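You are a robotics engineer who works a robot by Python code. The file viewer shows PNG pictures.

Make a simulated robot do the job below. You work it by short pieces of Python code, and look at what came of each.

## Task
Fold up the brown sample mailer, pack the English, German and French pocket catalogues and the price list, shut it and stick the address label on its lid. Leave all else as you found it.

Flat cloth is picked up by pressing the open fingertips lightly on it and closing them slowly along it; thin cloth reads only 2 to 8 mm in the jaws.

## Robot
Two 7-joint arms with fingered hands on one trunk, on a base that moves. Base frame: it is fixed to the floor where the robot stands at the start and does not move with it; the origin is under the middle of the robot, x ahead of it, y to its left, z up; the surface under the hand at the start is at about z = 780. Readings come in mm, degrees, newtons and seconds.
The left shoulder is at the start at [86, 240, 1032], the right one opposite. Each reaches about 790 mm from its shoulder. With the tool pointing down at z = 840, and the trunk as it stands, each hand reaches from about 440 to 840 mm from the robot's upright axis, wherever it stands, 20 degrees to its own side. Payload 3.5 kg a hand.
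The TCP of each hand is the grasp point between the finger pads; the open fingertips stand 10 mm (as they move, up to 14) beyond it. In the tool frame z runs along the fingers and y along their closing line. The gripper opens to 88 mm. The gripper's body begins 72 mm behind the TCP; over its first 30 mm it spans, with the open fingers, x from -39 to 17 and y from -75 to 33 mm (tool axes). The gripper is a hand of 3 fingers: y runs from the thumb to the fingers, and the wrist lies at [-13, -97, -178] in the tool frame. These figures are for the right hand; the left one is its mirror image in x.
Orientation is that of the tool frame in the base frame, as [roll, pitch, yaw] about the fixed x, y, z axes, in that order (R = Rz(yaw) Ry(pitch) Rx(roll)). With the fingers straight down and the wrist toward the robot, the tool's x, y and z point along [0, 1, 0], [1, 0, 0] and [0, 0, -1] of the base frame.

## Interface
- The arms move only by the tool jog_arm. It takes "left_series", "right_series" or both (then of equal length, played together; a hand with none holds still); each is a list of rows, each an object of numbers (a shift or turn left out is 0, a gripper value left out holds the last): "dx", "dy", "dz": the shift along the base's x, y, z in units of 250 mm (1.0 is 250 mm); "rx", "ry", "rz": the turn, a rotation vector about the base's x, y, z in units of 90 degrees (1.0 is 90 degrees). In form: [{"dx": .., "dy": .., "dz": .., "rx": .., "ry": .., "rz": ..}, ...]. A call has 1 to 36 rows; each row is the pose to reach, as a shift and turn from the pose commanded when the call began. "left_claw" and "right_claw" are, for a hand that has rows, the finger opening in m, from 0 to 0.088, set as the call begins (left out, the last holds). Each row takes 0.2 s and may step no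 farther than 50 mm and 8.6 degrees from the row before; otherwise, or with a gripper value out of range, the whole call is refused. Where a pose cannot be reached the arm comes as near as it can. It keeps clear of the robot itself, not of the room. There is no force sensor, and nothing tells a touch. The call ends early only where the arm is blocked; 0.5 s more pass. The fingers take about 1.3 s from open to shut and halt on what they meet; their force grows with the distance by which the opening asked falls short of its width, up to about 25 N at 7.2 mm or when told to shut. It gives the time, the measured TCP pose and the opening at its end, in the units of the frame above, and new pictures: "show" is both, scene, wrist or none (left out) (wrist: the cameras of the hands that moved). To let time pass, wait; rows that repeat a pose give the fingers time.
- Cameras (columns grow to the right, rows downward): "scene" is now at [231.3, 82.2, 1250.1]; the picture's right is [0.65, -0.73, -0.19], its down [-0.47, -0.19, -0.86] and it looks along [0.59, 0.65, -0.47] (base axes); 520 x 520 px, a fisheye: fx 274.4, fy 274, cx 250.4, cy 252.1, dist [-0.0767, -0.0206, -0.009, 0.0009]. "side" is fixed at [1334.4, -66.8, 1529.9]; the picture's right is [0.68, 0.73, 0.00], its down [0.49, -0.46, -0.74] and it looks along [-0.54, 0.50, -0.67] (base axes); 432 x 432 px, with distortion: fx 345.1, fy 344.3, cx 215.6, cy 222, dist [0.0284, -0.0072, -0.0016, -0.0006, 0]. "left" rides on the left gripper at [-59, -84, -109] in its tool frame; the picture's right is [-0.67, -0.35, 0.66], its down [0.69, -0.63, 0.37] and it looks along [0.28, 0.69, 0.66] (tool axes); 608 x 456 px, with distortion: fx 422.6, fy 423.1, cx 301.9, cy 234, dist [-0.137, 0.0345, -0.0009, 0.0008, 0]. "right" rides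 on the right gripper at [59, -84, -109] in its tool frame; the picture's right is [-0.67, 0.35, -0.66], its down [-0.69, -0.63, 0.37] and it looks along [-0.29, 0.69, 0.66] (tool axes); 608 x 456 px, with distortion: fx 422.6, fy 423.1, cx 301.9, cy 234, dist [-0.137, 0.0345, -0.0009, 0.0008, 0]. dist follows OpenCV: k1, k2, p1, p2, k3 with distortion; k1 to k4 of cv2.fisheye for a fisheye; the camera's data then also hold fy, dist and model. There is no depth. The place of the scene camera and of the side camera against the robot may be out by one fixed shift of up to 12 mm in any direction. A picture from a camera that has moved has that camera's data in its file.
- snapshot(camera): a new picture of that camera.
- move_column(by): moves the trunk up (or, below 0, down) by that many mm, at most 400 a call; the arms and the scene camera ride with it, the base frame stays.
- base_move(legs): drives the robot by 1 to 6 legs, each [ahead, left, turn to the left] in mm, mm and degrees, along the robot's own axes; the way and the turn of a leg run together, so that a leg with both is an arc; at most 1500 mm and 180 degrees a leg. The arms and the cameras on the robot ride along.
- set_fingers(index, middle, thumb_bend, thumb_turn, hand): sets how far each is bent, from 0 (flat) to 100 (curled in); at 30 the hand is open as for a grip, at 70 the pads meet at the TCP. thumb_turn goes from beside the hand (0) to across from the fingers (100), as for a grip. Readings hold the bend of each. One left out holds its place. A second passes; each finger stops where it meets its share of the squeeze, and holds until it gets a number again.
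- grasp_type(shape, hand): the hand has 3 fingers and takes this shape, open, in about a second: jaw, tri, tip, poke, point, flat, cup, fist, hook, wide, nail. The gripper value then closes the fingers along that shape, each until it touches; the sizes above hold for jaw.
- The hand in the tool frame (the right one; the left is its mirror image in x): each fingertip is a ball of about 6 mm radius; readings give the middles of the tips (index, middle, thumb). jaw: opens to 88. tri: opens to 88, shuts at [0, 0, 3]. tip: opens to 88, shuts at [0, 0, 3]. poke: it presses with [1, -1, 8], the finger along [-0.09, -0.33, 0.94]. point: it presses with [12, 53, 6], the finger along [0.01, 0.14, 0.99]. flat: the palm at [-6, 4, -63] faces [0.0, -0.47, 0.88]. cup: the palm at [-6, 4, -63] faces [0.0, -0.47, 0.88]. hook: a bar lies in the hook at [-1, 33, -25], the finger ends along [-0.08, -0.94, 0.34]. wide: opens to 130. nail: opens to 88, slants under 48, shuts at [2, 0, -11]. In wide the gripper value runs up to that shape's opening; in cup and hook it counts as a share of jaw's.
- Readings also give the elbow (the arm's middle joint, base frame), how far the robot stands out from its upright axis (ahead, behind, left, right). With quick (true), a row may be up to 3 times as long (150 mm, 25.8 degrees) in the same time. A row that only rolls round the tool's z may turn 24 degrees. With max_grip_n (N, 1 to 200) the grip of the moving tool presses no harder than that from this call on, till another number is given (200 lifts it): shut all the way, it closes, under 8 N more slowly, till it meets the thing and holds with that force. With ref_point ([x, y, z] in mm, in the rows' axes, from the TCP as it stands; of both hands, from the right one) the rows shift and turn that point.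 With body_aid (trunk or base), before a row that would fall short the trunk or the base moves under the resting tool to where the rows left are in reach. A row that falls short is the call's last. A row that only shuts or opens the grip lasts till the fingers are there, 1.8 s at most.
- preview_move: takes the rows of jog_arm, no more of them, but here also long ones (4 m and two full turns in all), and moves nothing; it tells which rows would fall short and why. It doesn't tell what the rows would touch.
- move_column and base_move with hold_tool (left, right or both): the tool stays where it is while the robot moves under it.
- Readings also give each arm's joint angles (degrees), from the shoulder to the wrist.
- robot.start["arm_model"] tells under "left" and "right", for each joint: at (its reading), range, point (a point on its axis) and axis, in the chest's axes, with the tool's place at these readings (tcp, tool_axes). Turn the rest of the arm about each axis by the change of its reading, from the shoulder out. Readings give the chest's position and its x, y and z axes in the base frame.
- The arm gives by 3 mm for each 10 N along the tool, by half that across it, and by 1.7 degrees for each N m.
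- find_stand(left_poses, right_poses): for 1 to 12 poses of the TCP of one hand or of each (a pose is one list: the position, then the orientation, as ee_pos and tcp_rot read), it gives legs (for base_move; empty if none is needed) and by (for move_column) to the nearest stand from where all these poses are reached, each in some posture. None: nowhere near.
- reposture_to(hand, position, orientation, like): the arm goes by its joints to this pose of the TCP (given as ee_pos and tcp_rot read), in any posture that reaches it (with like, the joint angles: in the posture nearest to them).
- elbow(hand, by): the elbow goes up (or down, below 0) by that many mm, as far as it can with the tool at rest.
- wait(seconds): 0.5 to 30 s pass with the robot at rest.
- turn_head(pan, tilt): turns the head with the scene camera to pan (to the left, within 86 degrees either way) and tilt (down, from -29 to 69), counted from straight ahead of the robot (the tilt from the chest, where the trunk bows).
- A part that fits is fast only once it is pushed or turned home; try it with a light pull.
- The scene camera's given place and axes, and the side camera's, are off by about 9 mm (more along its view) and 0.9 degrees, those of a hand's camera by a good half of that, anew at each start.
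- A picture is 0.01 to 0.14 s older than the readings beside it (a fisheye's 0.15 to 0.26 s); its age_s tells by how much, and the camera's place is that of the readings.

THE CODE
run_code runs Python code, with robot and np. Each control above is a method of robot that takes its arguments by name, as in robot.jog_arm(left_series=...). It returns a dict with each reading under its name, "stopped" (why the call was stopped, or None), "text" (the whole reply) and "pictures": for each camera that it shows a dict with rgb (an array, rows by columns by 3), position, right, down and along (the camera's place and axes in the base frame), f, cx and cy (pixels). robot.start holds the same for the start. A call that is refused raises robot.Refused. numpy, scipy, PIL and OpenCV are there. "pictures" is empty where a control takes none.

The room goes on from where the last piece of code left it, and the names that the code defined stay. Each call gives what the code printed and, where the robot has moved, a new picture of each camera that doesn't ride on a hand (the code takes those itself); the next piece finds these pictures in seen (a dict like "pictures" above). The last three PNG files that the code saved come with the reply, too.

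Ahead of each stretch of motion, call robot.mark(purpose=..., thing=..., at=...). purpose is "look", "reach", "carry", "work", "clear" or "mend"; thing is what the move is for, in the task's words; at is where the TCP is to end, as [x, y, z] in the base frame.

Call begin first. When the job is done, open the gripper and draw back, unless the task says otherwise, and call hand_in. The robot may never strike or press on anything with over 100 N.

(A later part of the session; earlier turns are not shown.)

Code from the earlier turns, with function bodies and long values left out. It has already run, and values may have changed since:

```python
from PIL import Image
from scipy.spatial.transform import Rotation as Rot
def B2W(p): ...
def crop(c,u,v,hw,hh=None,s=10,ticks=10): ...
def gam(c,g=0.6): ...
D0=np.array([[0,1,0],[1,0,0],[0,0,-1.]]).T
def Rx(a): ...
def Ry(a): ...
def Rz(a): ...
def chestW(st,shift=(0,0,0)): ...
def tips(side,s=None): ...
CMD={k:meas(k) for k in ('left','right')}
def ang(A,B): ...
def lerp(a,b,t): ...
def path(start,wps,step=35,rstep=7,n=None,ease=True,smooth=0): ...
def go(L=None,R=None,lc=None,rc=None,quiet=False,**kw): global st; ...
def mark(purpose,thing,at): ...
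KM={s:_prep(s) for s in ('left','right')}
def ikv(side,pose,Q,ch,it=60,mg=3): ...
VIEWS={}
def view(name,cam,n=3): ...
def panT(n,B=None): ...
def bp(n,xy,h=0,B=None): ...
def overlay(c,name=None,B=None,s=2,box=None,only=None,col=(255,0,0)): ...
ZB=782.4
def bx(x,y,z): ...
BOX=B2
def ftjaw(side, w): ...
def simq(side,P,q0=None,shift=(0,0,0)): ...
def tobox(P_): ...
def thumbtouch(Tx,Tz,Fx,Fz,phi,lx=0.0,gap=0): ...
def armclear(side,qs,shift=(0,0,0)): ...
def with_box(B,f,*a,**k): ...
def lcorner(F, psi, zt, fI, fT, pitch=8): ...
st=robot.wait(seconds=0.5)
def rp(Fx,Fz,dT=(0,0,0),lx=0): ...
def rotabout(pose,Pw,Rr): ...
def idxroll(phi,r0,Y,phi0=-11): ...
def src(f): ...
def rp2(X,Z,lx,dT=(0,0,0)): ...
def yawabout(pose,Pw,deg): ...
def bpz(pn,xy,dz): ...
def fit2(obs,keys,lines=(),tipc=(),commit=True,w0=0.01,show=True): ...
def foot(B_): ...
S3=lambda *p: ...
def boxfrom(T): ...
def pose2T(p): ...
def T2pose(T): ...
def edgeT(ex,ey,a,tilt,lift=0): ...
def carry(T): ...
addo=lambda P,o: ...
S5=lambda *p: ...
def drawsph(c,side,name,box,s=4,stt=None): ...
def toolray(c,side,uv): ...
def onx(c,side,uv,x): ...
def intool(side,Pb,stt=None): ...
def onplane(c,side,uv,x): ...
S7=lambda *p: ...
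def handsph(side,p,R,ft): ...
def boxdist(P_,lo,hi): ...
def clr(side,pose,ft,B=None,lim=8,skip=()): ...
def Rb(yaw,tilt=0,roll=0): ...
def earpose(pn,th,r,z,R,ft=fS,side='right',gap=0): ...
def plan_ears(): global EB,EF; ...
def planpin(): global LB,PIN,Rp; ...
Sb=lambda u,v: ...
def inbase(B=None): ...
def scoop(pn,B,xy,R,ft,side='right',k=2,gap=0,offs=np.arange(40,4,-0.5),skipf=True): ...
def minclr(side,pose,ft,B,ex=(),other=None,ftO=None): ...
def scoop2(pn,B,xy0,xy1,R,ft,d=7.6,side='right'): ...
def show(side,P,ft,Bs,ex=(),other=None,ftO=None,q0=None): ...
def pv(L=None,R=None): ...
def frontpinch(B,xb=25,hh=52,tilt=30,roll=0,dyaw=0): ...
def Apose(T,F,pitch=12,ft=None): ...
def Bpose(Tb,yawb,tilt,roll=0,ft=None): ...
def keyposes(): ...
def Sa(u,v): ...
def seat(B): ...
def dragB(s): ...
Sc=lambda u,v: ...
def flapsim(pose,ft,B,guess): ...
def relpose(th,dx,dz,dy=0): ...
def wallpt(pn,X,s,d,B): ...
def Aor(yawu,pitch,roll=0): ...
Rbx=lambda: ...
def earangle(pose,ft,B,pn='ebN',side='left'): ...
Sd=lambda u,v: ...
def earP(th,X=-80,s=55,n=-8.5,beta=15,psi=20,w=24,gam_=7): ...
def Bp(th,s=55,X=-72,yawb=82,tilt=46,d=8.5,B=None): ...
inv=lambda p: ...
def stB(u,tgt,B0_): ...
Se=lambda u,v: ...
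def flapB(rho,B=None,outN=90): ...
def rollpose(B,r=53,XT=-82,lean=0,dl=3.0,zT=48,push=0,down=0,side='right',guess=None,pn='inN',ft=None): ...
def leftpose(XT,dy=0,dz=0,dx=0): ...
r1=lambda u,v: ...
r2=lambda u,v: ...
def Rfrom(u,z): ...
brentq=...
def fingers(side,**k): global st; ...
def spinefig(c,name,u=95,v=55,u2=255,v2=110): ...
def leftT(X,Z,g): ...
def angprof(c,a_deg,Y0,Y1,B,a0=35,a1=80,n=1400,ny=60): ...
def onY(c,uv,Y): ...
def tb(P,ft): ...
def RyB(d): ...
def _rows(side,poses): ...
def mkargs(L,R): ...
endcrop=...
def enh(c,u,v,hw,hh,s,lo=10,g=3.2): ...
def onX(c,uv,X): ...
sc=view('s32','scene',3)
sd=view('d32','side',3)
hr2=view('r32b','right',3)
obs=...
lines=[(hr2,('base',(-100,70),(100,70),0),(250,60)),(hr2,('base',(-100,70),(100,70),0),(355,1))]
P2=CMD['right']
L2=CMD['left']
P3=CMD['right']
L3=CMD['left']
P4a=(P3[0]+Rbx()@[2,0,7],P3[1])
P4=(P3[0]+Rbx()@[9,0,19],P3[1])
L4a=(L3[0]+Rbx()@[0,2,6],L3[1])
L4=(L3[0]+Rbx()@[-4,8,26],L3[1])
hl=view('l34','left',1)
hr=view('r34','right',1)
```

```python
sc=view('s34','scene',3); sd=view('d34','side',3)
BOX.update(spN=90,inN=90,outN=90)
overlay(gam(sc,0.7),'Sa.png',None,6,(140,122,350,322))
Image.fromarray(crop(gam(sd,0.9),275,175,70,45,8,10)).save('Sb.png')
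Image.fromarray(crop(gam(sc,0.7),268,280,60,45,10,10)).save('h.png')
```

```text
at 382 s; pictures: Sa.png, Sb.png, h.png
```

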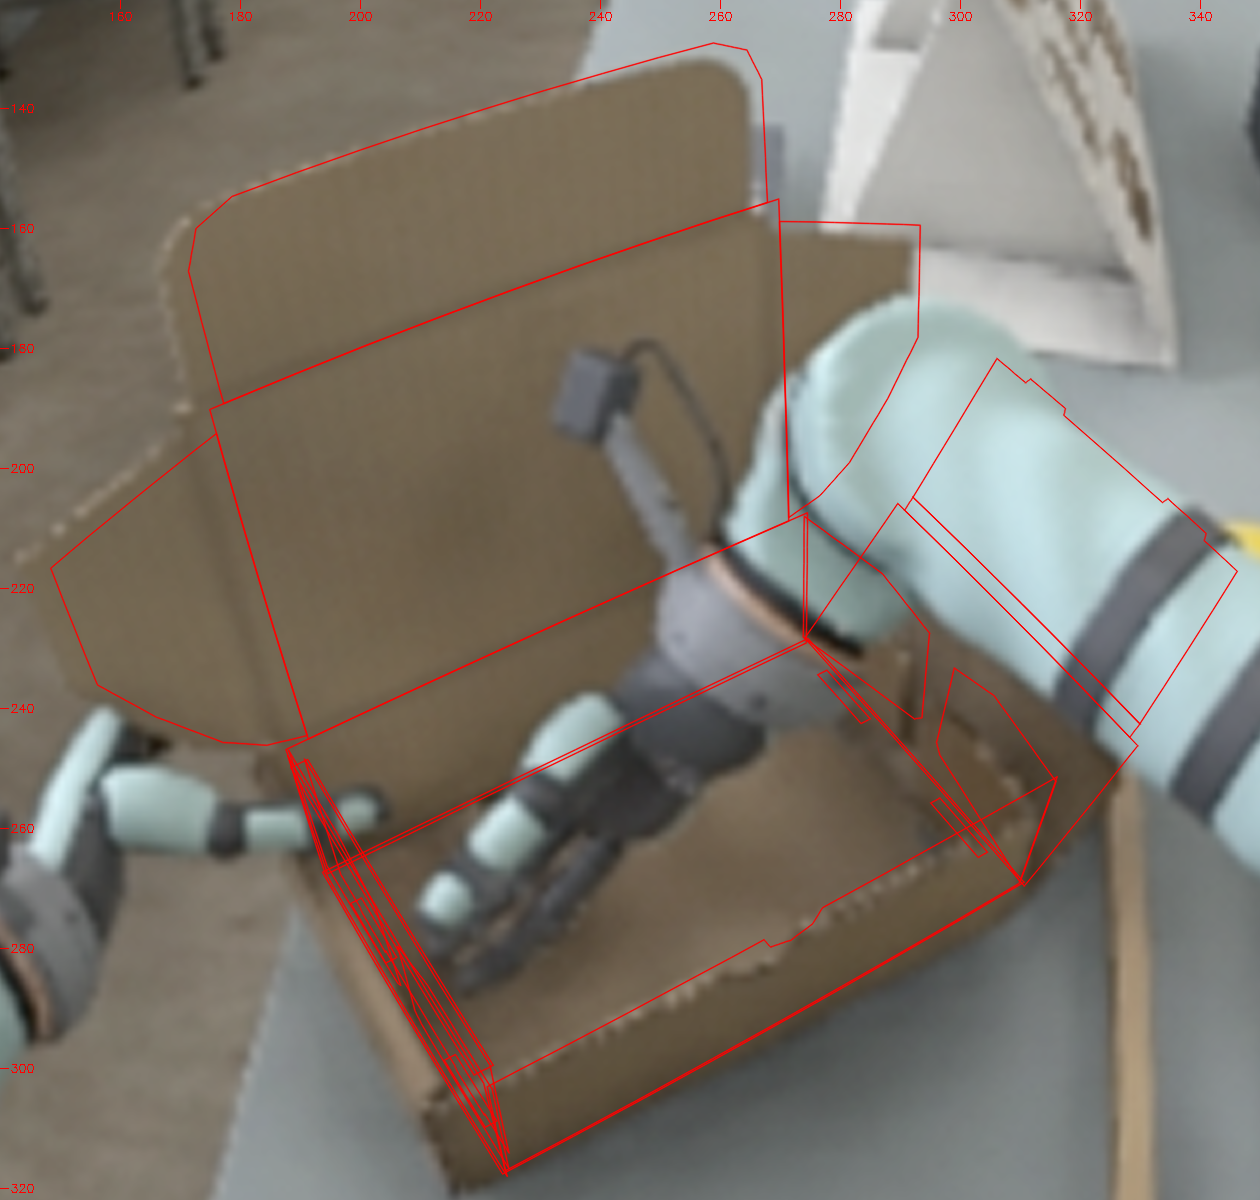

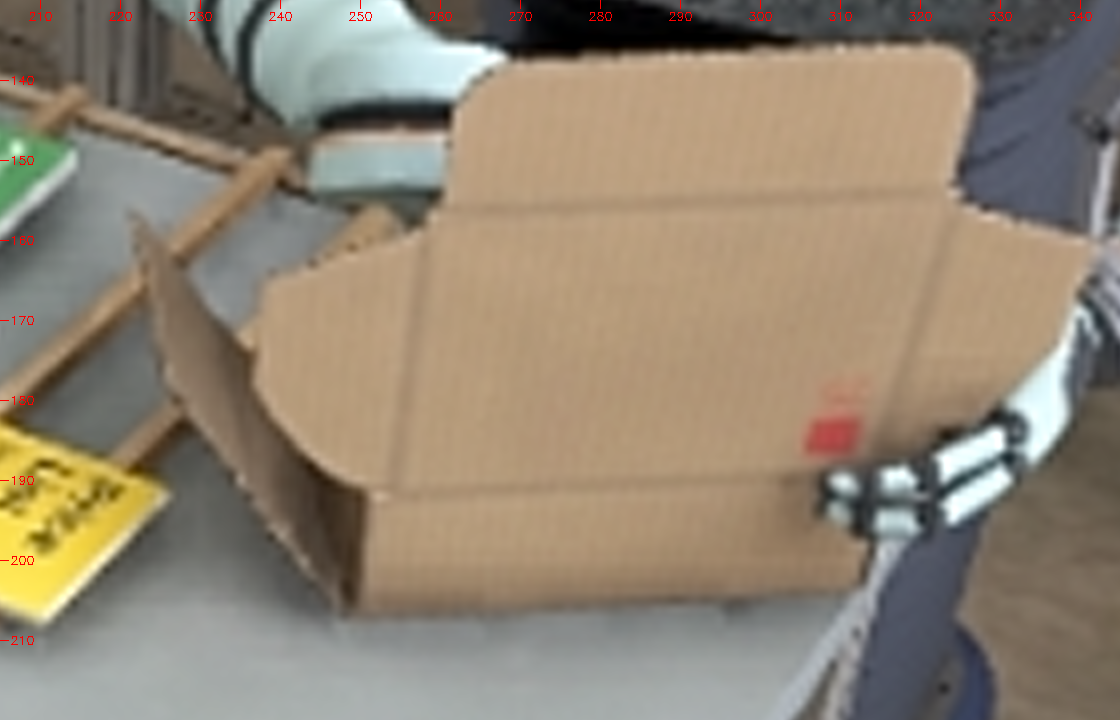

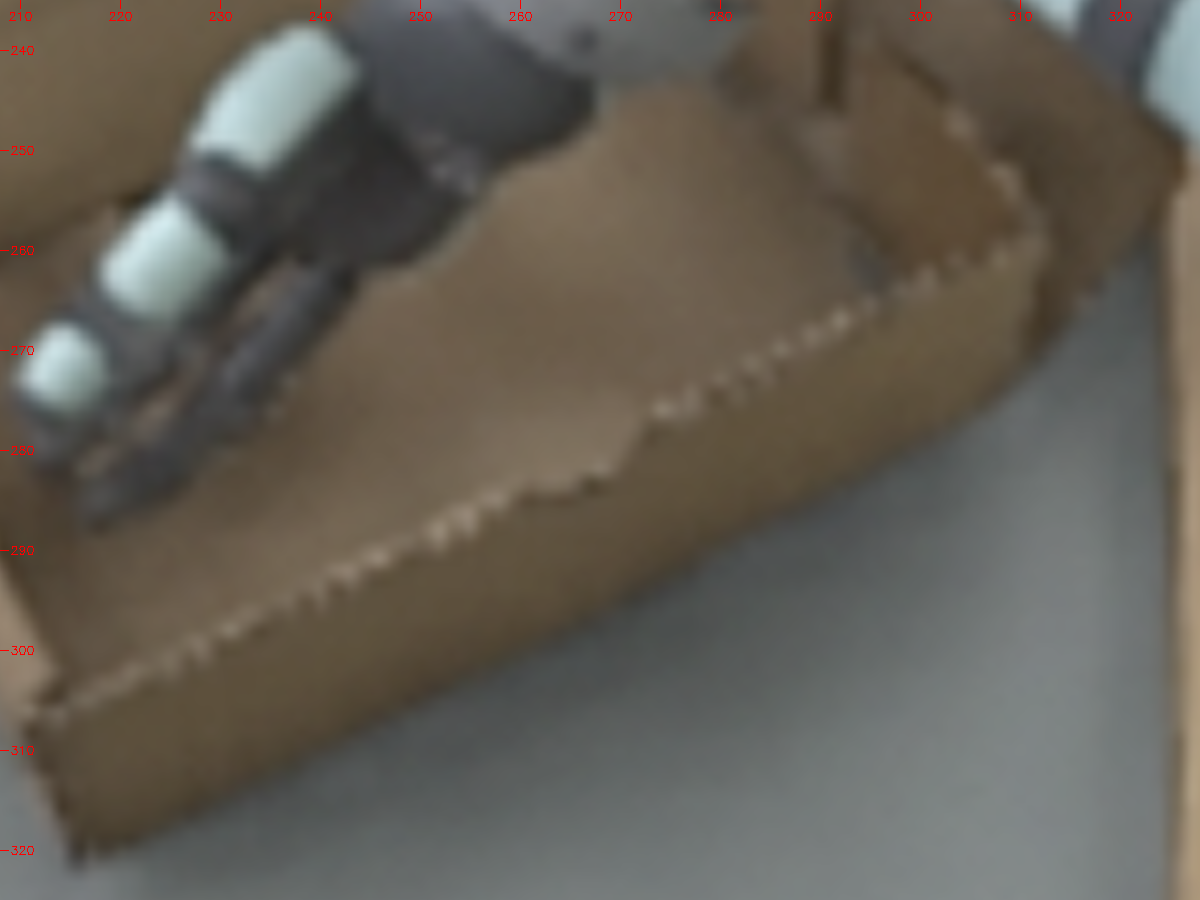

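```python
obs=[(sc,('front',(108.2,-140.5),-1),(312,257.5)),(sc,('front',(-108.2,-140.5),-1),(212,306.3)),
     (sc,('base',(-111,-73),-3),(215.5,321.3)),(sc,('base',(110,-73),-3),(310.5,272)),
     (sd,('base',(110,73),-3),(249,206.8)),(sd,('back',(108.2,141.3),-2.7),(251,191.7)),
     (sd,('lid',(99.5,280.8),-2.7),(258.5,156.7)),(sd,('lid',(-99.5,280.8),-2.7),(324,153.7)),
     (sc,('lid',(99.5,280.8),0),(267,158)),(sc,('lid',(-99.5,280.8),0),(170.5,190)),
     (hl,('back',(108.2,141.3),0),(503,297.5)),(hl,('base',(108.2,70),0),(440,353.5)),(hl,('lid',(-99.5,141.3),0),(262,271.5)),
     (hr,('inN',(-254.2,66),-2),(239,83)),(hr,('outN',(-179.7,72.5),-1),(107.5,89.5)),(hr,('outN',(-179.7,-72.5),-1),(268,431)),
     (sc,('outF',(179.7,-72.5),-1),(326.5,252)),(sd,('inF',(254.2,-66),-1),(221,156.3))]
lines=[(hr,('base',(-100,70),(100,70),0),(240,70)),(hr,('base',(-100,70),(100,70),0),(380,1)),(hr,('front',(-100,-140.5),(-12,-140.5),-1),(450,434))]
B=fit2(obs,['x','y','a','front','back','lid','outF','inF'],lines,commit=True)
print(tobox(tips('right')).round(1),tobox(tips('left')).round(1))
print([bx(*p).round() for p in [(-111,73,0),(-111,-73,0),(110,-73,0),(110,73,0)]])
overlay(gam(sc,0.7),'Sa.png',None,6,(140,122,350,322));
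```

```text
{'x': -87.9, 'y': 7.0, 'a': -54.9, 'front': 85.4, 'back': 86.5, 'lid': -2.9, 'outF': 53.6, 'inF': 0.6} resid [[0.9, 1.0], [1.7, 2.5], [0.9, 1.6], [-3.4, 3.9], [0.0, 1.6], [0.4, 0.6], [0.3, 1.0], [0.8, 0.8], [-0.3, 0.1], [-1.5, 2.7], [3.5, 0.3], [-2.8, -0.8], [-7.2, 1.2], [0.1, -1.8], [6.6, -1.3], [2.9, -6.9], [-0.1, 0.2], [0.4, 0.6]] [-1.2, -3.0, 1.2]
[[-76.4  -4.8  31.8]
 [-72.8 -17.7  28.6]
 [-80.4 -22.5  79.9]] [[-73.5  94.5  76.2]
 [-78.8  91.8  63.9]
 [-83.   26.3  84.1]]
[array([-92., 140., 782.]), array([-211.,   56.,  782.]), array([ -84., -125.,  782.]), array([ 35., -41., 782.])]
at 382 s; pictures: Sa.png
```

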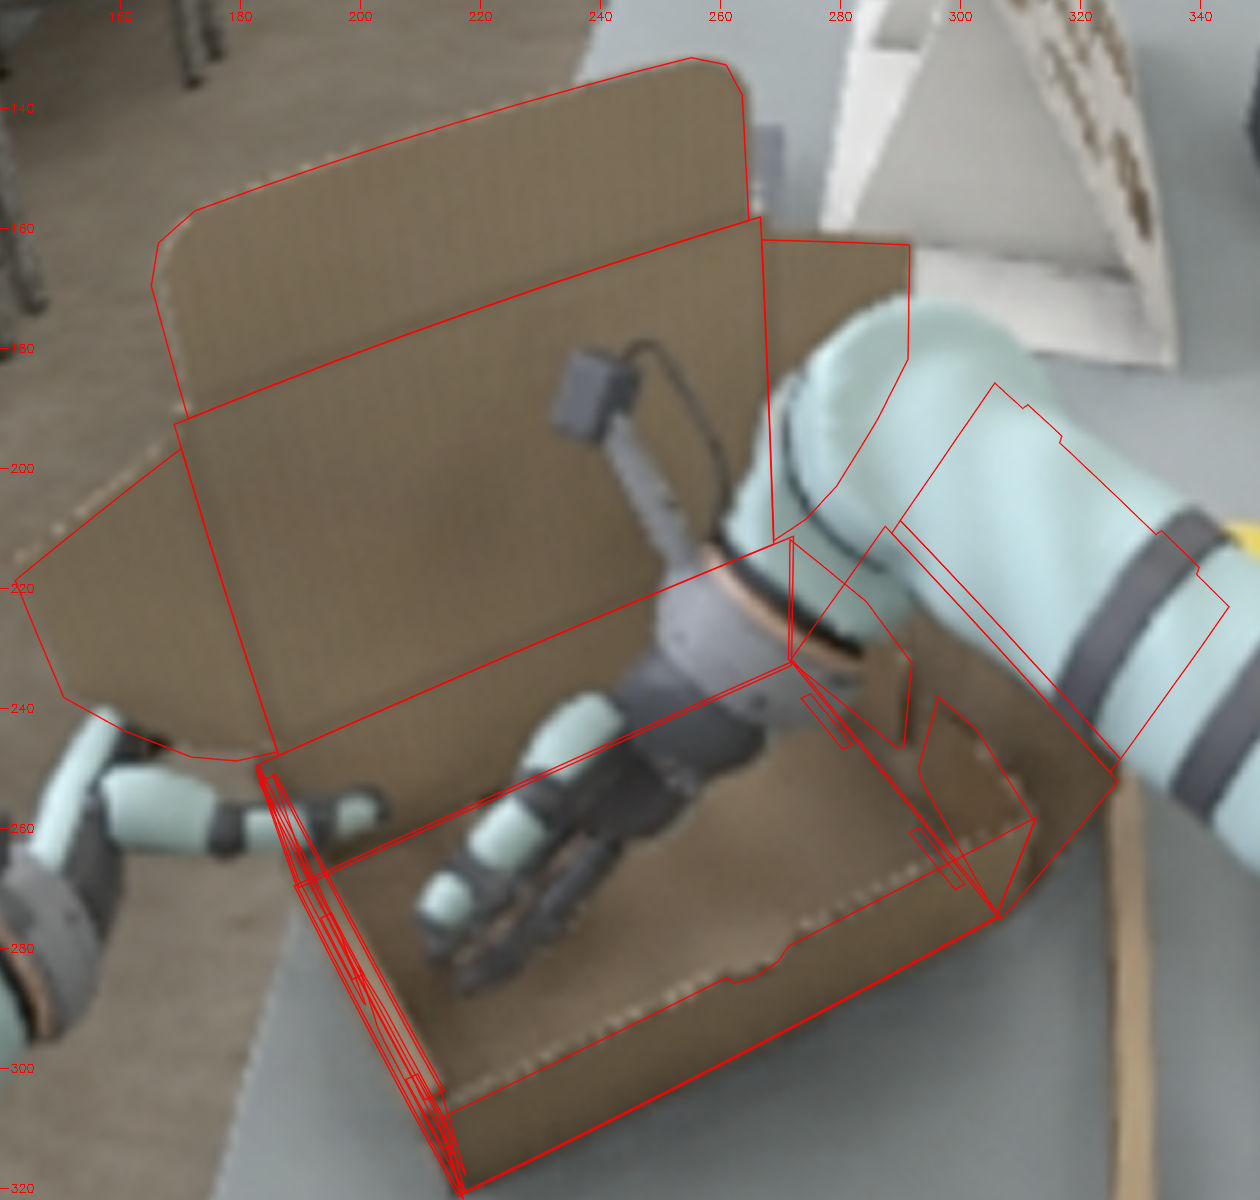

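```python
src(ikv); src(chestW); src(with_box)
B0=dict(BOX)
BT=dict(BOX); BT.update(x=-110,y=-5,a=-90)
def bxB(B,x,y,z): return np.r_[(Rz(B['a'])@[x,y,0])[:2]+[B['x'],B['y']],ZB+z]
def d2(a): return np.array([np.cos(np.radians(a)),np.sin(np.radians(a))])
def rollR(B,psi,phi,tau,D=None,r=50,Yc=10,XT=117):
    H2=np.array([109.7,-1])+70*d2(psi)+6.5*d2(psi+phi/2); F=H2+r*d2(psi+phi)+7.35*d2(psi+phi-90)
    y2=d2(180-tau); z2=d2(270-tau)
    if D is None: D=(XT-F[0])/np.cos(np.radians(tau))
    w=(D-13)*88/86.5; ft=ftjaw('right',w)
    y=np.array([y2[0],0,y2[1]]); z=np.array([z2[0],0,z2[1]]); R=Rz(B['a'])@np.c_[np.cross(y,z),y,z]
    p=bxB(B,F[0],Yc,F[1])-R@((ft[0]+ft[1])/2)
    Bn=dict(B); Bn.update(outF=psi,spF=phi/2,inF=phi/2,efF=max(B['efF'],90 if psi>80 else 0),ebF=max(B['ebF'],90 if psi>80 else 0))
    return (p,R),w,Bn
for a in [(54,4,48,66),(70,10,45,66),(90,25,40,66),(90,50,33,66),(90,70,27,66),(90,90,22,None),(90,110,20,None),(90,130,17,None),(90,150,12,None),(90,165,6,None),(90,180,0,None)]:
    P,w,Bn=rollR(BT,*a,r=52)
    print(a,P[0].round(),round(w),clr('right',P,ftjaw('right',w),Bn,lim=10))
```

```text
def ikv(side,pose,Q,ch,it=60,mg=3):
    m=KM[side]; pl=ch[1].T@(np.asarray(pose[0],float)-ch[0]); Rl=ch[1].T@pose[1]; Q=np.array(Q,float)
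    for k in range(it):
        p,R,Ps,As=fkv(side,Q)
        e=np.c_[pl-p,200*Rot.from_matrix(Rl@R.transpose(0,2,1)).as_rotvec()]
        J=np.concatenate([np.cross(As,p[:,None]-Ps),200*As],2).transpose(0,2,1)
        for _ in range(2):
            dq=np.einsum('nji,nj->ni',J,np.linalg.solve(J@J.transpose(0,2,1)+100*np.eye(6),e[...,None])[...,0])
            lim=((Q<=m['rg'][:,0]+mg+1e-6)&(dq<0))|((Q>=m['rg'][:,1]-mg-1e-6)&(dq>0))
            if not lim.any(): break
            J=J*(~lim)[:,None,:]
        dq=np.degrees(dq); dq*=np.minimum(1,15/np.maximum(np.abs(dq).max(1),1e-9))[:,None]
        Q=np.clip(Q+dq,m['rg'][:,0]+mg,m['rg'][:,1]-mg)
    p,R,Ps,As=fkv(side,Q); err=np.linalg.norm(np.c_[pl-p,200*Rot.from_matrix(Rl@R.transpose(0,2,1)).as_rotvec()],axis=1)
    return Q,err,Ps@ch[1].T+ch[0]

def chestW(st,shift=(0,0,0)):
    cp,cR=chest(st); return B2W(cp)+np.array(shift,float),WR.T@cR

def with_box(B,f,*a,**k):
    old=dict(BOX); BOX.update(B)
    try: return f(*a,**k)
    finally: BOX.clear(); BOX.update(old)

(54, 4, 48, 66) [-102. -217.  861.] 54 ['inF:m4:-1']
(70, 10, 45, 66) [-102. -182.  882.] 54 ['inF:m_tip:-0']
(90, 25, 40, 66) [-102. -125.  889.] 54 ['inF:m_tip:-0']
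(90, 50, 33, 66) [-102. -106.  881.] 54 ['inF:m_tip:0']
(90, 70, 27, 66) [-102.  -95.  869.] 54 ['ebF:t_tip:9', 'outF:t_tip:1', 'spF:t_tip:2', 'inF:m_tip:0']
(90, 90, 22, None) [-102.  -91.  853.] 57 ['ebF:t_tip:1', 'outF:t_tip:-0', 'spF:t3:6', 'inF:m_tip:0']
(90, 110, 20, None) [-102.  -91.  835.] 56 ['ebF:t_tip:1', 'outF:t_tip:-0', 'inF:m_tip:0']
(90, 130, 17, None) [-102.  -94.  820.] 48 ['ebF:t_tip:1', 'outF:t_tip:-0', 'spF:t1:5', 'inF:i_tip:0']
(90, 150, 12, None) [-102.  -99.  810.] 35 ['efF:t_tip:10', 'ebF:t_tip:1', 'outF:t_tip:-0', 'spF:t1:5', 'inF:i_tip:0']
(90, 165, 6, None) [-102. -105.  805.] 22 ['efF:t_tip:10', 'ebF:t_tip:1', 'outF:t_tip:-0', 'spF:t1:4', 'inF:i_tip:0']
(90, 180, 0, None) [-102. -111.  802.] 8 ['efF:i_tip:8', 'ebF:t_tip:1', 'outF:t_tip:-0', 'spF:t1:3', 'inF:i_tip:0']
at 382 s; pictures: none, as the robot has not moved
```

```python
def iks(side,pose,n=60,shift=(0,0,0),seed=0):
    rg=KM[side]['rg']; Q=np.random.default_rng(seed).uniform(rg[:,0],rg[:,1],(n,7))
    Q,err,Ps=ikv(side,pose,Q,chestW(st,shift),it=80); ok=err<2
    return Q[ok],Ps[ok][:,3]
Ps0,w0_,_=rollR(BT,50,4,48,66,r=55)
Q,E=iks('right',Ps0)
for q,e in sorted(zip(Q.round().tolist(),E.round().tolist()),key=lambda t:t[1][2])[::3]: print(q,e)
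print(st['right_joint angles'])
print((CMD['right'][1]).round(2),ang(CMD['right'][1],Ps0[1]), Rot.from_matrix(Ps0[1]@CMD['right'][1].T).as_rotvec().round(2))
```

```text
[37.0, 9.0, 29.0, 79.0, -148.0, 141.0, 50.0] [-358.0, -332.0, 856.0]
[39.0, 6.0, 34.0, 79.0, 144.0, -151.0, -13.0] [-352.0, -315.0, 858.0]
[33.0, 17.0, 17.0, 79.0, 141.0, -124.0, -32.0] [-368.0, -373.0, 859.0]
[32.0, 26.0, 5.0, 79.0, -107.0, 110.0, 66.0] [-375.0, -413.0, 871.0]
[33.0, 42.0, -15.0, 79.0, 156.0, -91.0, -59.0] [-372.0, -472.0, 911.0]
[37.0, 51.0, -29.0, 79.0, -61.0, 82.0, 63.0] [-364.0, -499.0, 945.0]
[54.0, 64.0, -65.0, 80.0, -25.0, 73.0, 45.0] [-331.0, -522.0, 1026.0]
[59.0, 66.0, -73.0, 80.0, -158.0, -73.0, -99.0] [-322.0, -521.0, 1041.0]
[73.0, 67.0, -96.0, 80.0, -141.0, -75.0, -110.0] [-299.0, -511.0, 1080.0]
[82.0, 65.0, -112.0, 80.0, 7.0, 79.0, 20.0] [-282.0, -496.0, 1106.0]
[90.0, 62.0, -125.0, 80.0, 15.0, 83.0, 12.0] [-267.0, -479.0, 1124.0]
[66.8, 13.3, -45.2, 63.0, 123.5, -102.2, 113.9]
[[ 0.6  0.3 -0.8]
 [ 0.8  0.1  0.6]
 [ 0.2 -0.9 -0.2]] 146.05224503990465 [ 0.9 -2.2  0.9]
at 382 s; pictures: none, as the robot has not moved
```

```python
WRo={'right':np.array([-13,-97,-178.]),'left':np.array([13,-97,-178.])}
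def wristof(side,P): return P[0]+P[1]@WRo[side]
def atwrist(side,wp,R): return (np.asarray(wp,float)-R@WRo[side],R)
Rc=CMD['right']; Lc=CMD['left']
print('wrist now',wristof('right',Rc).round(),'start',wristof('right',Ps0).round(), 'left wrist',wristof('left',Lc).round())
Rpre=(Ps0[0]+[-10,-35,25],Ps0[1])
w0=wristof('right',Rc); w3=wristof('right',Rpre)
def Rm(t): return lerp(Rc,Rpre,t)[1]
wpsR=[atwrist('right',w0+[-5,-25,60],Rm(0.02)),atwrist('right',w0+[-30,-110,130],Rm(0.2)),atwrist('right',[-95,-310,1075],Rm(0.5)),atwrist('right',[-115,-410,1010],Rm(0.8)),Rpre]
PR=path(Rc,wpsR,step=38,rstep=7.5,smooth=0.8)
# left
def frontp(B,X=-12,z=42,tilt=5):
    R=Rz(B['a'])@Rz(90)@D0@Rx(-tilt); return (bp('front',(X,-71.3-z-1),-1.35,B),R)
Lg=frontp(B0); print(Lg[0],Lg[1].round(2),ang(Lg[1],Lc[1]))
def Lm(t): return lerp(Lc,Lg,t)[1]
wpsL=[(Lc[0]+Rbx()@[-50,2,-2],Lc[1]),(bx(-160,15,80),Lm(0.1)),(bx(-135,-45,118),Lm(0.45)),(bx(-50,-78,118),Lm(0.9)),(Lg[0]+Rbx()@[0,-4,52],Lg[1])]
PL=path(Lc,wpsL,step=22,rstep=7,n=len(PR),smooth=0.6)
print(len(PR),len(PL))
fL=np.array(st['left_fingertips']); fRc=np.array(st['right_fingertips'])
qR=show('right',PR,[fRc]*2+[ftjaw('right',54)],B0,other=PL,ftO=fL)
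qL=show('left',PL,fL,B0)
print(pv(PL,PR))
```

```text
wrist now [-46. -72. 966.] start [ -89. -423.  905.] left wrist [-252.  218.  902.]
[-156.2  -26.4  824.2] [[-0.6  0.8  0.1]
 [ 0.8  0.6  0.1]
 [ 0.   0.1 -1. ]] 78.81651036722376
22 22
0 [-146.   52.  864.] (25.9, 'inN:i_tip') [  68.   15.  -45.   65.  125. -103.  115.] err 0
1 [-147.   36.  896.] (39.9, 'inN:i_tip') [  68.   19.  -44.   72.  128. -105.  119.] err 0
2 [-146.   17.  918.] (45.3, 'front:m4') [  68.   23.  -42.   78.  128. -106.  117.] err 0
3 [-145.   -5.  935.] (54.6, 'front:m4') [  67.   27.  -39.   84.  127. -106.  114.] err 0
4 [-144.  -27.  952.] (67.9, 'front:m4') [  65.   30.  -36.   89.  127. -107.  110.] err 0
5 [-142.  -47.  962.] (77.8, 'front:m_tip') [  63.   32.  -32.   93.  126. -107.  104.] err 0
6 [-138.  -65.  962.] (80.0, 'front:m_tip') [  60.   33.  -28.   95.  124. -107.   97.] err 0
7 [-134.  -83.  961.] (80.7, 'front:m_tip') [  57.   34.  -24.   97.  122. -107.   90.] err 0
8 [-130. -101.  959.] (81.9, 'front:m_tip') [  54.   34.  -20.   99.  121. -107.   81.] err 0
9 [-126. -119.  958.] (83.6, 'front:m_tip') [  51.   34.  -16.  100.  120. -107.   73.] err 0
10 [-122. -136.  956.] (75.8, 'inF:m_pip') [  48.   34.  -12.  101.  120. -107.   64.] err 0
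11 [-120. -152.  954.] (70.5, 'inF:m_pip') [  45.   33.   -7.  101.  120. -107.   55.] err 0
12 [-120. -165.  950.] (68.3, 'inF:m_pip') [  42.   32.   -4.  102.  121. -107.   46.] err 0
13 [-120. -178.  946.] (67.6, 'inF:m3') [  39.   30.    0.  102.  122. -108.   37.] err 0
14 [-120. -190.  941.] (67.5, 'inF:m4') [  37.   28.    4.  101.  124. -109.   29.] err 0
15 [-120. -203.  937.] (68.3, 'inF:m4') [  35.   27.    7.  101.  126. -110.   20.] err 0
16 [-120. -216.  933.] (71.0, 'inF:m4') [  34.   26.   10.   99.  130. -112.   11.] err 0
17 [-119. -227.  925.] (72.2, 'inF:m_tip') [  33.   24.   13.   97.  133. -115.    3.] err 0
18 [-117. -237.  913.] (71.8, 'inF:m_tip') [  32.   23.   16.   93.  137. -118.   -6.] err 0
19 [-115. -246.  901.] (73.4, 'inF:m_tip') [  32.   22.   17.   89.  141. -122.  -14.] err 0
20 [-113. -256.  889.] (58.9, 'green:t_tip') [  32.   21.   19.   84.  146. -126.  -22.] err 0
21 [-112. -261.  883.] (51.1, 'green:t_tip') [  33.   21.   19.   82.  148. -128.  -26.] err 0
0 [-90. 118. 860.] (5.8, 'dN:i1') [ 55.  73. -83. 121. 127.  48.  14.] err 0
1 [-99. 131. 859.] (5.5, 'spN:t_tip') [ 53.  76. -83. 122. 124.  47.  17.] err 0
2 [-108.  145.  858.] (12.7, 'outN:t_tip') [ 51.  78. -82. 123. 121.  47.  20.] err 0
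3 [-121.  151.  859.] (8.8, 'dN:i_tip') [ 50.  81. -83. 125. 121.  47.  19.] err 0
4 [-137.  150.  860.] (6.8, 'dN:i_tip') [ 50.  82. -84. 129. 123.  50.  14.] err 0
5 [-153.  148.  861.] (17.5, 'dN:i_tip') [ 50.  84. -86. 133. 125.  52.   9.] err 0
6 [-167.  144.  864.] (28.9, 'dN:i_tip') [ 51.  85. -87. 137. 129.  55.   2.] err 0
7 [-175.  135.  871.] (33.6, 'outN:i_tip') [ 54.  85. -87. 141. 138.  59. -10.] err 1
8 [-182.  124.  878.] (33.4, 'outN:i_tip') [ 18.  73. -41. 141. 161.  56. -47.] err 13
9 [-188.  113.  885.] (35.0, 'spN:i_tip') [ 24.  72. -46. 141. 161.  61. -51.] err 30
10 [-195.  103.  892.] (38.0, 'spN:i_tip') [   6.    1.    0.  141.  161.  101. -154.] err 36
11 [-200.   92.  898.] (40.0, 'spN:m_tip') [  11.  -10.   -3.  141.  140.  116. -169.] err 42
12 [-199.   79.  900.] (37.4, 'spN:m_tip') [  15.   -6.  -12.  141.  124.  126. -169.] err 36
13 [-196.   66.  900.] (34.8, 'spN:m_tip') [  19.    1.  -20.  141.  112.  138. -169.] err 25
14 [-193.   53.  900.] (35.3, 'spN:m_tip') [  29.   15.  -30.  141.  103.  158. -169.] err 12
15 [-190.   40.  900.] (37.8, 'spN:m_tip') [  31.   17.  -35.  141.  100.  161. -169.] err 12
16 [-186.   27.  900.] (43.4, 'spN:m_tip') [  34.   17.  -38.  137.   99.  161. -169.] err 25
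17 [-183.   13.  900.] (49.3, 'front:t_tip') [  37.   17.  -41.  134.   99.  161. -169.] err 38
18 [-178.    1.  897.] (48.2, 'front:t_tip') [  39.   16.  -43.  129.   98.  161. -169.] err 47
19 [-171.  -11.  890.] (42.8, 'front:t_tip') [  42.   14.  -45.  124.   98.  161. -169.] err 49
20 [-163.  -23.  881.] (36.6, 'front:i_tip') [  44.   12.  -46.  119.   98.  161. -169.] err 49
21 [-159.  -29.  876.] (33.9, 'front:i_tip') [  45.   11.  -47.  116.   98.  161. -169.] err 49
left hand would fall short: row 9, 10, 11, 12, 13, 14, 15, 16, 17, 18, 19, 20, 21, 22 (row 9: joint 4 at its end (1 is at the shoulder); short by 7.0 mm and 2.0 degrees; another posture of the arm reaches the last pose; with body_aid the robot looks for a plac
at 382 s; pictures: scene, side
```

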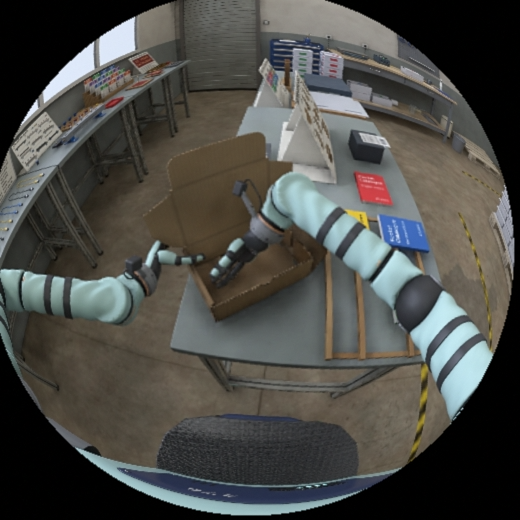

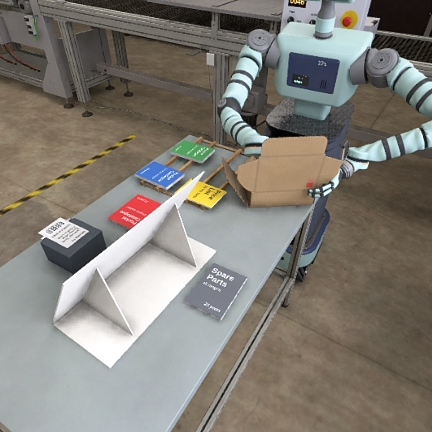

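```python
def lst(side,P,k=4,**kw):
    Q,E=iks(side,P,**kw)
    for q,e in sorted(zip(Q.round().tolist(),E.round().tolist()),key=lambda t:(t[0][5]>0,t[1][2]))[::k]: print('  ',q,e)
print('pinch B0'); lst('left',Lg)
print('pinch BT'); lst('left',frontp(BT))
def pressL(B,Y=-52,yaw=-90,X=103.5):
    R=Rz(B['a'])@Rz(90+yaw)@D0; ft=ftjaw('left',0); return (bxB(B,X,Y,78.5)-R@((ft[0]+ft[1])/2),R)
print('press'); lst('left',pressL(BT))
print(B2W(st['chest position']), KM['left']['rg'])
```

```text
pinch B0
   [27.0, -14.0, -34.0, 107.0, 9.0, -142.0, 110.0] [-435.0, 83.0, 840.0]
   [23.0, -20.0, -31.0, 107.0, -5.0, -131.0, 98.0] [-458.0, 58.0, 844.0]
   [103.0, 23.0, -103.0, 109.0, -161.0, 118.0, -72.0] [-210.0, 165.0, 1135.0]
   [148.0, -10.0, -144.0, 107.0, -95.0, 42.0, -30.0] [-334.0, -34.0, 1265.0]
pinch BT
   [17.0, -1.0, -32.0, 128.0, 20.0, -121.0, 68.0] [-476.0, 155.0, 814.0]
   [6.0, -20.0, -25.0, 128.0, 2.0, -106.0, 40.0] [-530.0, 67.0, 831.0]
   [28.0, 14.0, -40.0, 129.0, 37.0, -130.0, 93.0] [-417.0, 226.0, 833.0]
   [115.0, 32.0, -123.0, 130.0, 61.0, -87.0, 167.0] [-220.0, 198.0, 1205.0]
   [118.0, 30.0, -125.0, 130.0, 60.0, -84.0, 169.0] [-222.0, 185.0, 1216.0]
   [21.0, 4.0, -34.0, 129.0, 119.0, 125.0, 169.0] [-456.0, 182.0, 817.0]
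   [137.0, 10.0, -142.0, 129.0, -161.0, 62.0, -24.0] [-270.0, 62.0, 1276.0]
press
   [43.0, -9.0, -13.0, 100.0, 90.0, -139.0, 10.0] [-356.0, 105.0, 872.0]
   [42.0, -20.0, -4.0, 100.0, 86.0, -152.0, 9.0] [-379.0, 55.0, 878.0]
   [118.0, 34.0, -119.0, 102.0, 146.0, -16.0, -39.0] [-227.0, 201.0, 1227.0]
   [126.0, 28.0, -129.0, 102.0, -161.0, -14.0, -87.0] [-237.0, 165.0, 1257.0]
   [136.0, 17.0, -144.0, 101.0, -106.0, -27.0, -125.0] [-261.0, 100.0, 1285.0]
   [42.0, -20.0, -4.0, 100.0, 139.0, 152.0, 61.0] [-379.0, 56.0, 878.0]
   [67.0, 30.0, -54.0, 102.0, -127.0, 80.0, 140.0] [-254.0, 257.0, 989.0]
   [136.0, 17.0, -144.0, 101.0, 61.0, 27.0, 41.0] [-261.0, 100.0, 1285.0]
[-567.7  -56.9 1116.8] [[ -66.  170.]
 [ -23.  147.]
 [-147.  147.]
 [   2.  144.]
 [-164.  164.]
 [-164.  164.]
 [-172.  172.]]
at 382 s; pictures: none, as the robot has not moved
```

```python
print((Rbx().T@Lc[1]).round(2), tobox(Lc[0]).round(1))
def backpinch(B,X=-86,s=78,pitch=10):
    T=panT('lid',B); n=-T[:3,2]      # outward normal of the lid
    ex=T[:3,0]; ev=T[:3,1]
    z=ex*np.cos(np.radians(pitch))-ev*np.sin(np.radians(pitch))
    return (bp('lid',(X,71.3+s),-1.35,B),np.c_[np.cross(n,z),n,z])
for X,s,pt in [(-86,78,10),(-86,80,12),(-88,80,15),(-84,80,8),(-90,80,15)]:
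    P=backpinch(B0,X,s,pt); print(X,s,pt,tobox(P[0]).round(1),round(ang(P[1],Lc[1])),clr('left',P,ftjaw('left',3),B0,lim=7), clr('left',P,ftjaw('left',56),B0,lim=5))
def rollR(B,psi,phi,tau,rho,D=None,r=50,Yc=15,XT=117,up=0):
    H2=np.array([109.7,-1])+70*d2(psi)+6.5*d2(psi+phi/2); n2=d2(psi+phi-90); F=H2+r*d2(psi+phi)+7.35*n2
    y2=d2(180-tau); z2=d2(270-tau)
    y=np.array([y2[0],0,y2[1]]); z=np.array([z2[0],0,z2[1]]); Rb=np.c_[np.cross(y,z),y,z]@Ry(-rho); n3=np.array([n2[0],0,n2[1]])
    def place(w):
        ft=ftjaw('right',w); t=ft@Rb.T; k=int(np.argmin(t[:2]@n3)); mid=(t[0]+t[1])/2
        p=np.array([F[0],Yc,F[1]])-mid; p=p+n3*((mid-t[k])@n3)
        return p,p+t[2]
    w=(D-13)*88/86 if D is not None else brentq(lambda w:place(w)[1][0]-XT,-5,110)
    p,_=place(w)
    Bn=dict(B); Bn.update(outF=psi,spF=phi/2,inF=phi/2,efF=max(B['efF'],90 if psi>80 else 0),ebF=max(B['ebF'],90 if psi>80 else 0))
    return (bxB(B,p[0],p[1],p[2]+up),Rz(B['a'])@Rb),w,Bn
KEY=[(50,4,46,8,68),(70,10,44,10,68),(90,25,39,13,68),(90,50,33,16,68),(90,70,27,19,68),(90,90,22,22,None),(90,110,20,25,None),(90,130,16,28,None),(90,150,11,28,None),(90,165,5,28,None),(90,180,-1,28,None)]
PP=[]
for a in KEY:
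    P,w,Bn=rollR(BT,*a,r=52 if a[1]<100 else 48); PP.append(P)
    print(a,P[0].round(),round(w),clr('right',P,ftjaw('right',w),Bn,lim=12))
Rpre=(PP[0][0]+[-5,-30,15],PP[0][1]); print(wristof('right',Rpre).round())
w0=wristof('right',Rc)
wpsR=[atwrist('right',w0+[-5,-25,60],Rm(0.02)),atwrist('right',w0+[-30,-110,130],Rm(0.2)),atwrist('right',[-100,-310,1085],Rm(0.5)),atwrist('right',[-130,-420,1020],Rm(0.8)),Rpre]
PR=path(Rc,wpsR,step=38,rstep=7.5,smooth=0.8)
full=PR+path(Rpre,PP,step=15,rstep=5)
qs=simq('right',full)
for i,(q,e,el) in enumerate(qs):
    if i%3==0 or i==len(qs)-1: print(i,q.round(),round(e),el.round())
```

```text
[[-0.2  0.1  1. ]
 [-0.1  1.  -0.1]
 [-1.  -0.2 -0.2]] [-83.1  61.9  77.6]
-86 78 10 [-86.   76.8  76.8] 7 ['back:m_tip:1', 'lid:t_tip:1', 'spN:t3:4', 'inN:t3:5', 'dN:t1:4'] []
-86 80 12 [-86.   77.   78.8] 6 ['back:m_tip:1', 'lid:t_tip:1', 'spN:t3:6', 'inN:t3:7', 'dN:t1:4'] []
-88 80 15 [-88.   77.   78.8] 6 ['back:m_tip:1', 'lid:t_tip:1', 'spN:t3:7', 'dN:t1:4'] []
-84 80 8 [-84.   77.   78.8] 8 ['back:m_tip:1', 'lid:t_tip:1', 'spN:t3:6', 'inN:t3:6', 'dN:t1:4'] []
-90 80 15 [-90.   77.   78.8] 6 ['back:m_tip:1', 'lid:t_tip:1', 'spN:t3:6', 'dN:t1:4'] []
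(50, 4, 46, 8, 68) [ -97. -226.  855.] 56 ['inF:m4:-2']
(70, 10, 44, 10, 68) [ -97. -183.  882.] 56 ['inF:i_tip:0']
(90, 25, 39, 13, 68) [ -98. -127.  889.] 56 ['inF:i_tip:0']
(90, 50, 33, 16, 68) [ -98. -107.  881.] 56 ['inF:i_tip:0']
(90, 70, 27, 19, 68) [-98. -96. 870.] 56 ['ebF:t_tip:10', 'outF:t_tip:4', 'spF:t_tip:4', 'inF:i_tip:0']
(90, 90, 22, 22, None) [-98. -90. 854.] 57 ['ebF:t_tip:1', 'outF:t_tip:-0', 'spF:t3:5', 'inF:i_tip:0']
(90, 110, 20, 25, None) [-98. -92. 838.] 53 ['efF:t3:12', 'ebF:t_tip:1', 'outF:t_tip:-0', 'spF:t1:9', 'inF:i_tip:0']
(90, 130, 16, 28, None) [-98. -94. 824.] 46 ['efF:t1:8', 'ebF:t_tip:1', 'outF:t_tip:-0', 'spF:t1:3', 'inF:i_tip:0']
(90, 150, 11, 28, None) [-98. -99. 813.] 34 ['efF:t1:5', 'ebF:t_tip:1', 'outF:t_tip:-0', 'spF:t1:3', 'inF:i_tip:0']
(90, 165, 5, 28, None) [ -98. -105.  808.] 21 ['efF:t1:4', 'ebF:t_tip:1', 'outF:t_tip:-0', 'spF:t1:3', 'inF:i_tip:0']
(90, 180, -1, 28, None) [ -98. -111.  805.] 8 ['base:i_tip:12', 'efF:t1:3', 'ebF:t_tip:1', 'outF:t_tip:-0', 'spF:t1:2', 'inF:i_tip:0']
[-114. -451.  924.]
0 [  68.   15.  -45.   65.  125. -103.  115.] 0 [-245. -287.  969.]
3 [  67.   27.  -39.   84.  127. -107.  114.] 0 [-241. -350.  986.]
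6 [  61.   34.  -29.   96.  123. -108.   97.] 0 [-261. -398.  978.]
9 [  51.   36.  -17.  101.  118. -107.   73.] 0 [-293. -422.  948.]
12 [  42.   33.   -4.  104.  117. -107.   46.] 0 [-330. -429.  913.]
15 [  34.   28.    8.  104.  121. -108.   18.] 0 [-364. -422.  882.]
18 [  30.   22.   17.   97.  130. -114.  -11.] 0 [-384. -400.  860.]
21 [  30.   18.   22.   86.  138. -123.  -34.] 0 [-384. -382.  853.]
24 [  31.   13.   21.   86.  132. -121.  -36.] 0 [-383. -355.  846.]
27 [  32.    8.   19.   94.  124. -117.  -33.] 0 [-382. -331.  843.]
30 [  32.    3.   16.   99.  113. -114.  -32.] 0 [-383. -299.  840.]
33 [  32.   -4.   11.  105.   96. -113.  -33.] 0 [-390. -265.  839.]
36 [  27.   -9.    7.  108.   78. -109.  -44.] 0 [-417. -238.  832.]
39 [  26.   -9.    2.  109.   65. -109.  -47.] 0 [-426. -236.  830.]
41 [  27.   -9.   -1.  109.   61. -113.  -45.] 0 [-420. -238.  831.]
at 382 s; pictures: none, as the robot has not moved
```

```python
def Bmix(A,B,t):
    o=dict(A)
    for k in ('x','y','a'): o[k]=A[k]+(B[k]-A[k])*t
    return o
n=len(PR); LP=backpinch(B0,-86,80,12)
tt=np.clip((np.arange(n)-7)/(n-9),0,1); tt=tt*tt*(3-2*tt)
Bs=[Bmix(B0,BT,t) for t in tt]
PL=[lerp(Lc,LP,0.65)]+[backpinch(b,-86,80,12) for b in Bs[1:]]
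qR=show('right',PR,[fRc]*2+[ftjaw('right',56)],Bs,other=PL,ftO=fL)
print([ (q.round().tolist(),round(e)) for q,e,_ in simq('left',PL)][-1])
t=pv(PL,PR); print(t)
if 'every row is in reach' in t:
    mark('carry','the mailer, turned for its right wall',PL[-1][0])
    go(PL,PR,lc=0,rc=56)
    BOX.update(BT)
    sc=view('s35','scene',3); sd=view('d35','side',3); hr=view('r35','right',1); hl=view('l35','left',1)
    overlay(gam(sc,0.7),'Sa.png',None,5,(160,130,390,330))
    overlay(gam(hr,0.7),'h.png',None,2); overlay(gam(hl,0.7),'Sb.png',None,2)
```

```text
0 [-146.   51.  864.] (26.2, 'inN:i_tip') [  68.   15.  -45.   65.  125. -103.  115.] err 0
1 [-146.   35.  896.] (40.9, 'inN:i_tip') [  68.   19.  -44.   72.  128. -105.  119.] err 0
2 [-146.   15.  917.] (44.1, 'front:m4') [  68.   23.  -42.   78.  128. -106.  117.] err 0
3 [-144.   -8.  932.] (51.7, 'front:m_tip') [  67.   27.  -39.   84.  127. -107.  114.] err 0
4 [-142.  -31.  948.] (63.6, 'front:m_tip') [  65.   30.  -36.   89.  126. -107.  110.] err 0
5 [-139.  -52.  957.] (72.5, 'front:m_tip') [  64.   33.  -33.   93.  125. -108.  104.] err 0
6 [-135.  -71.  958.] (75.1, 'front:m_tip') [  61.   34.  -29.   96.  123. -108.   97.] err 0
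7 [-130.  -89.  957.] (76.8, 'front:m_tip') [  58.   35.  -25.   98.  121. -108.   90.] err 0
8 [-125. -107.  956.] (79.0, 'front:m_tip') [  54.   36.  -21.  100.  119. -108.   82.] err 0
9 [-121. -125.  955.] (75.4, 'inF:m_pip') [  51.   36.  -17.  101.  118. -107.   73.] err 0
10 [-116. -144.  955.] (65.9, 'inF:m_pip') [  48.   35.  -12.  102.  117. -107.   64.] err 0
11 [-114. -160.  952.] (58.8, 'inF:m3') [  45.   35.   -8.  103.  117. -107.   55.] err 0
12 [-113. -174.  949.] (51.0, 'inF:m4') [  42.   33.   -4.  104.  117. -107.   46.] err 0
13 [-114. -188.  945.] (42.9, 'inF:m_tip') [  39.   32.    1.  104.  117. -107.   37.] err 0
14 [-114. -203.  941.] (36.4, 'inF:m_tip') [  36.   30.    5.  104.  119. -107.   27.] err 0
15 [-114. -217.  937.] (34.0, 'inF:m_tip') [  34.   28.    8.  104.  121. -108.   18.] err 0
16 [-114. -230.  932.] (37.4, 'inF:m_tip') [  32.   27.   12.  103.  124. -110.    9.] err 0
17 [-113. -240.  923.] (35.5, 'inF:m_tip') [  31.   25.   15.  100.  127. -111.   -1.] err 0
18 [-110. -245.  908.] (28.4, 'inF:m_tip') [  30.   22.   17.   97.  130. -114.  -11.] err 0
19 [-107. -249.  893.] (22.7, 'inF:i_tip') [  30.   20.   19.   93.  133. -117.  -20.] err 0
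20 [-104. -253.  878.] (24.1, 'inF:i_tip') [  30.   18.   21.   88.  136. -120.  -30.] err 0
21 [-102. -256.  870.] (27.7, 'inF:i_tip') [  30.   18.   22.   86.  138. -123.  -34.] err 0
([70.0, 64.0, -92.0, 90.0, 51.0, 28.0, 101.0], 0)
every row is in reach
  >> left joints allow a turn about the tool's z of: [90.0, -50.0]
  >> right joints allow a turn about the tool's z of: [140.0, -50.0]
left tcp [-34.6  77.6 863.2] off [-1.6 -3.4  2. ] ang 0.4 w 0.1 q [ 69.  65. -90.  92.  53.  25.  99.] elbow [-317.  398. 1066.]
    tips [[-34.2, 73.9, 867.1], [-34.6, 76.5, 853.9], [-43.5, 76.0, 864.3]] tool [[-4.6, 0.0, 2.8], [8.8, 1.1, 3.0], [-0.4, -9.0, 1.5]] [71.0, 71.0, 67.0, 100.0]
right tcp [-102.3 -256.1  868.5] off [ 0.  -0.5 -1.6] ang 0.3 w 55.3 q [  30.   17.   24.   87.  138. -125.  -32.] elbow [-388. -377.  852.]
    tips [[-106.5, -229.2, 890.7], [-91.8, -232.0, 891.0], [-103.1, -278.0, 842.4]] tool [[4.8, 34.6, 3.3], [-10.0, 32.9, 3.2], [0.9, -34.0, 2.2]] [44.0, 45.0, 46.0, 99.0]
at 388 s; pictures: scene, side, Sa.png, h.png, Sb.png
```

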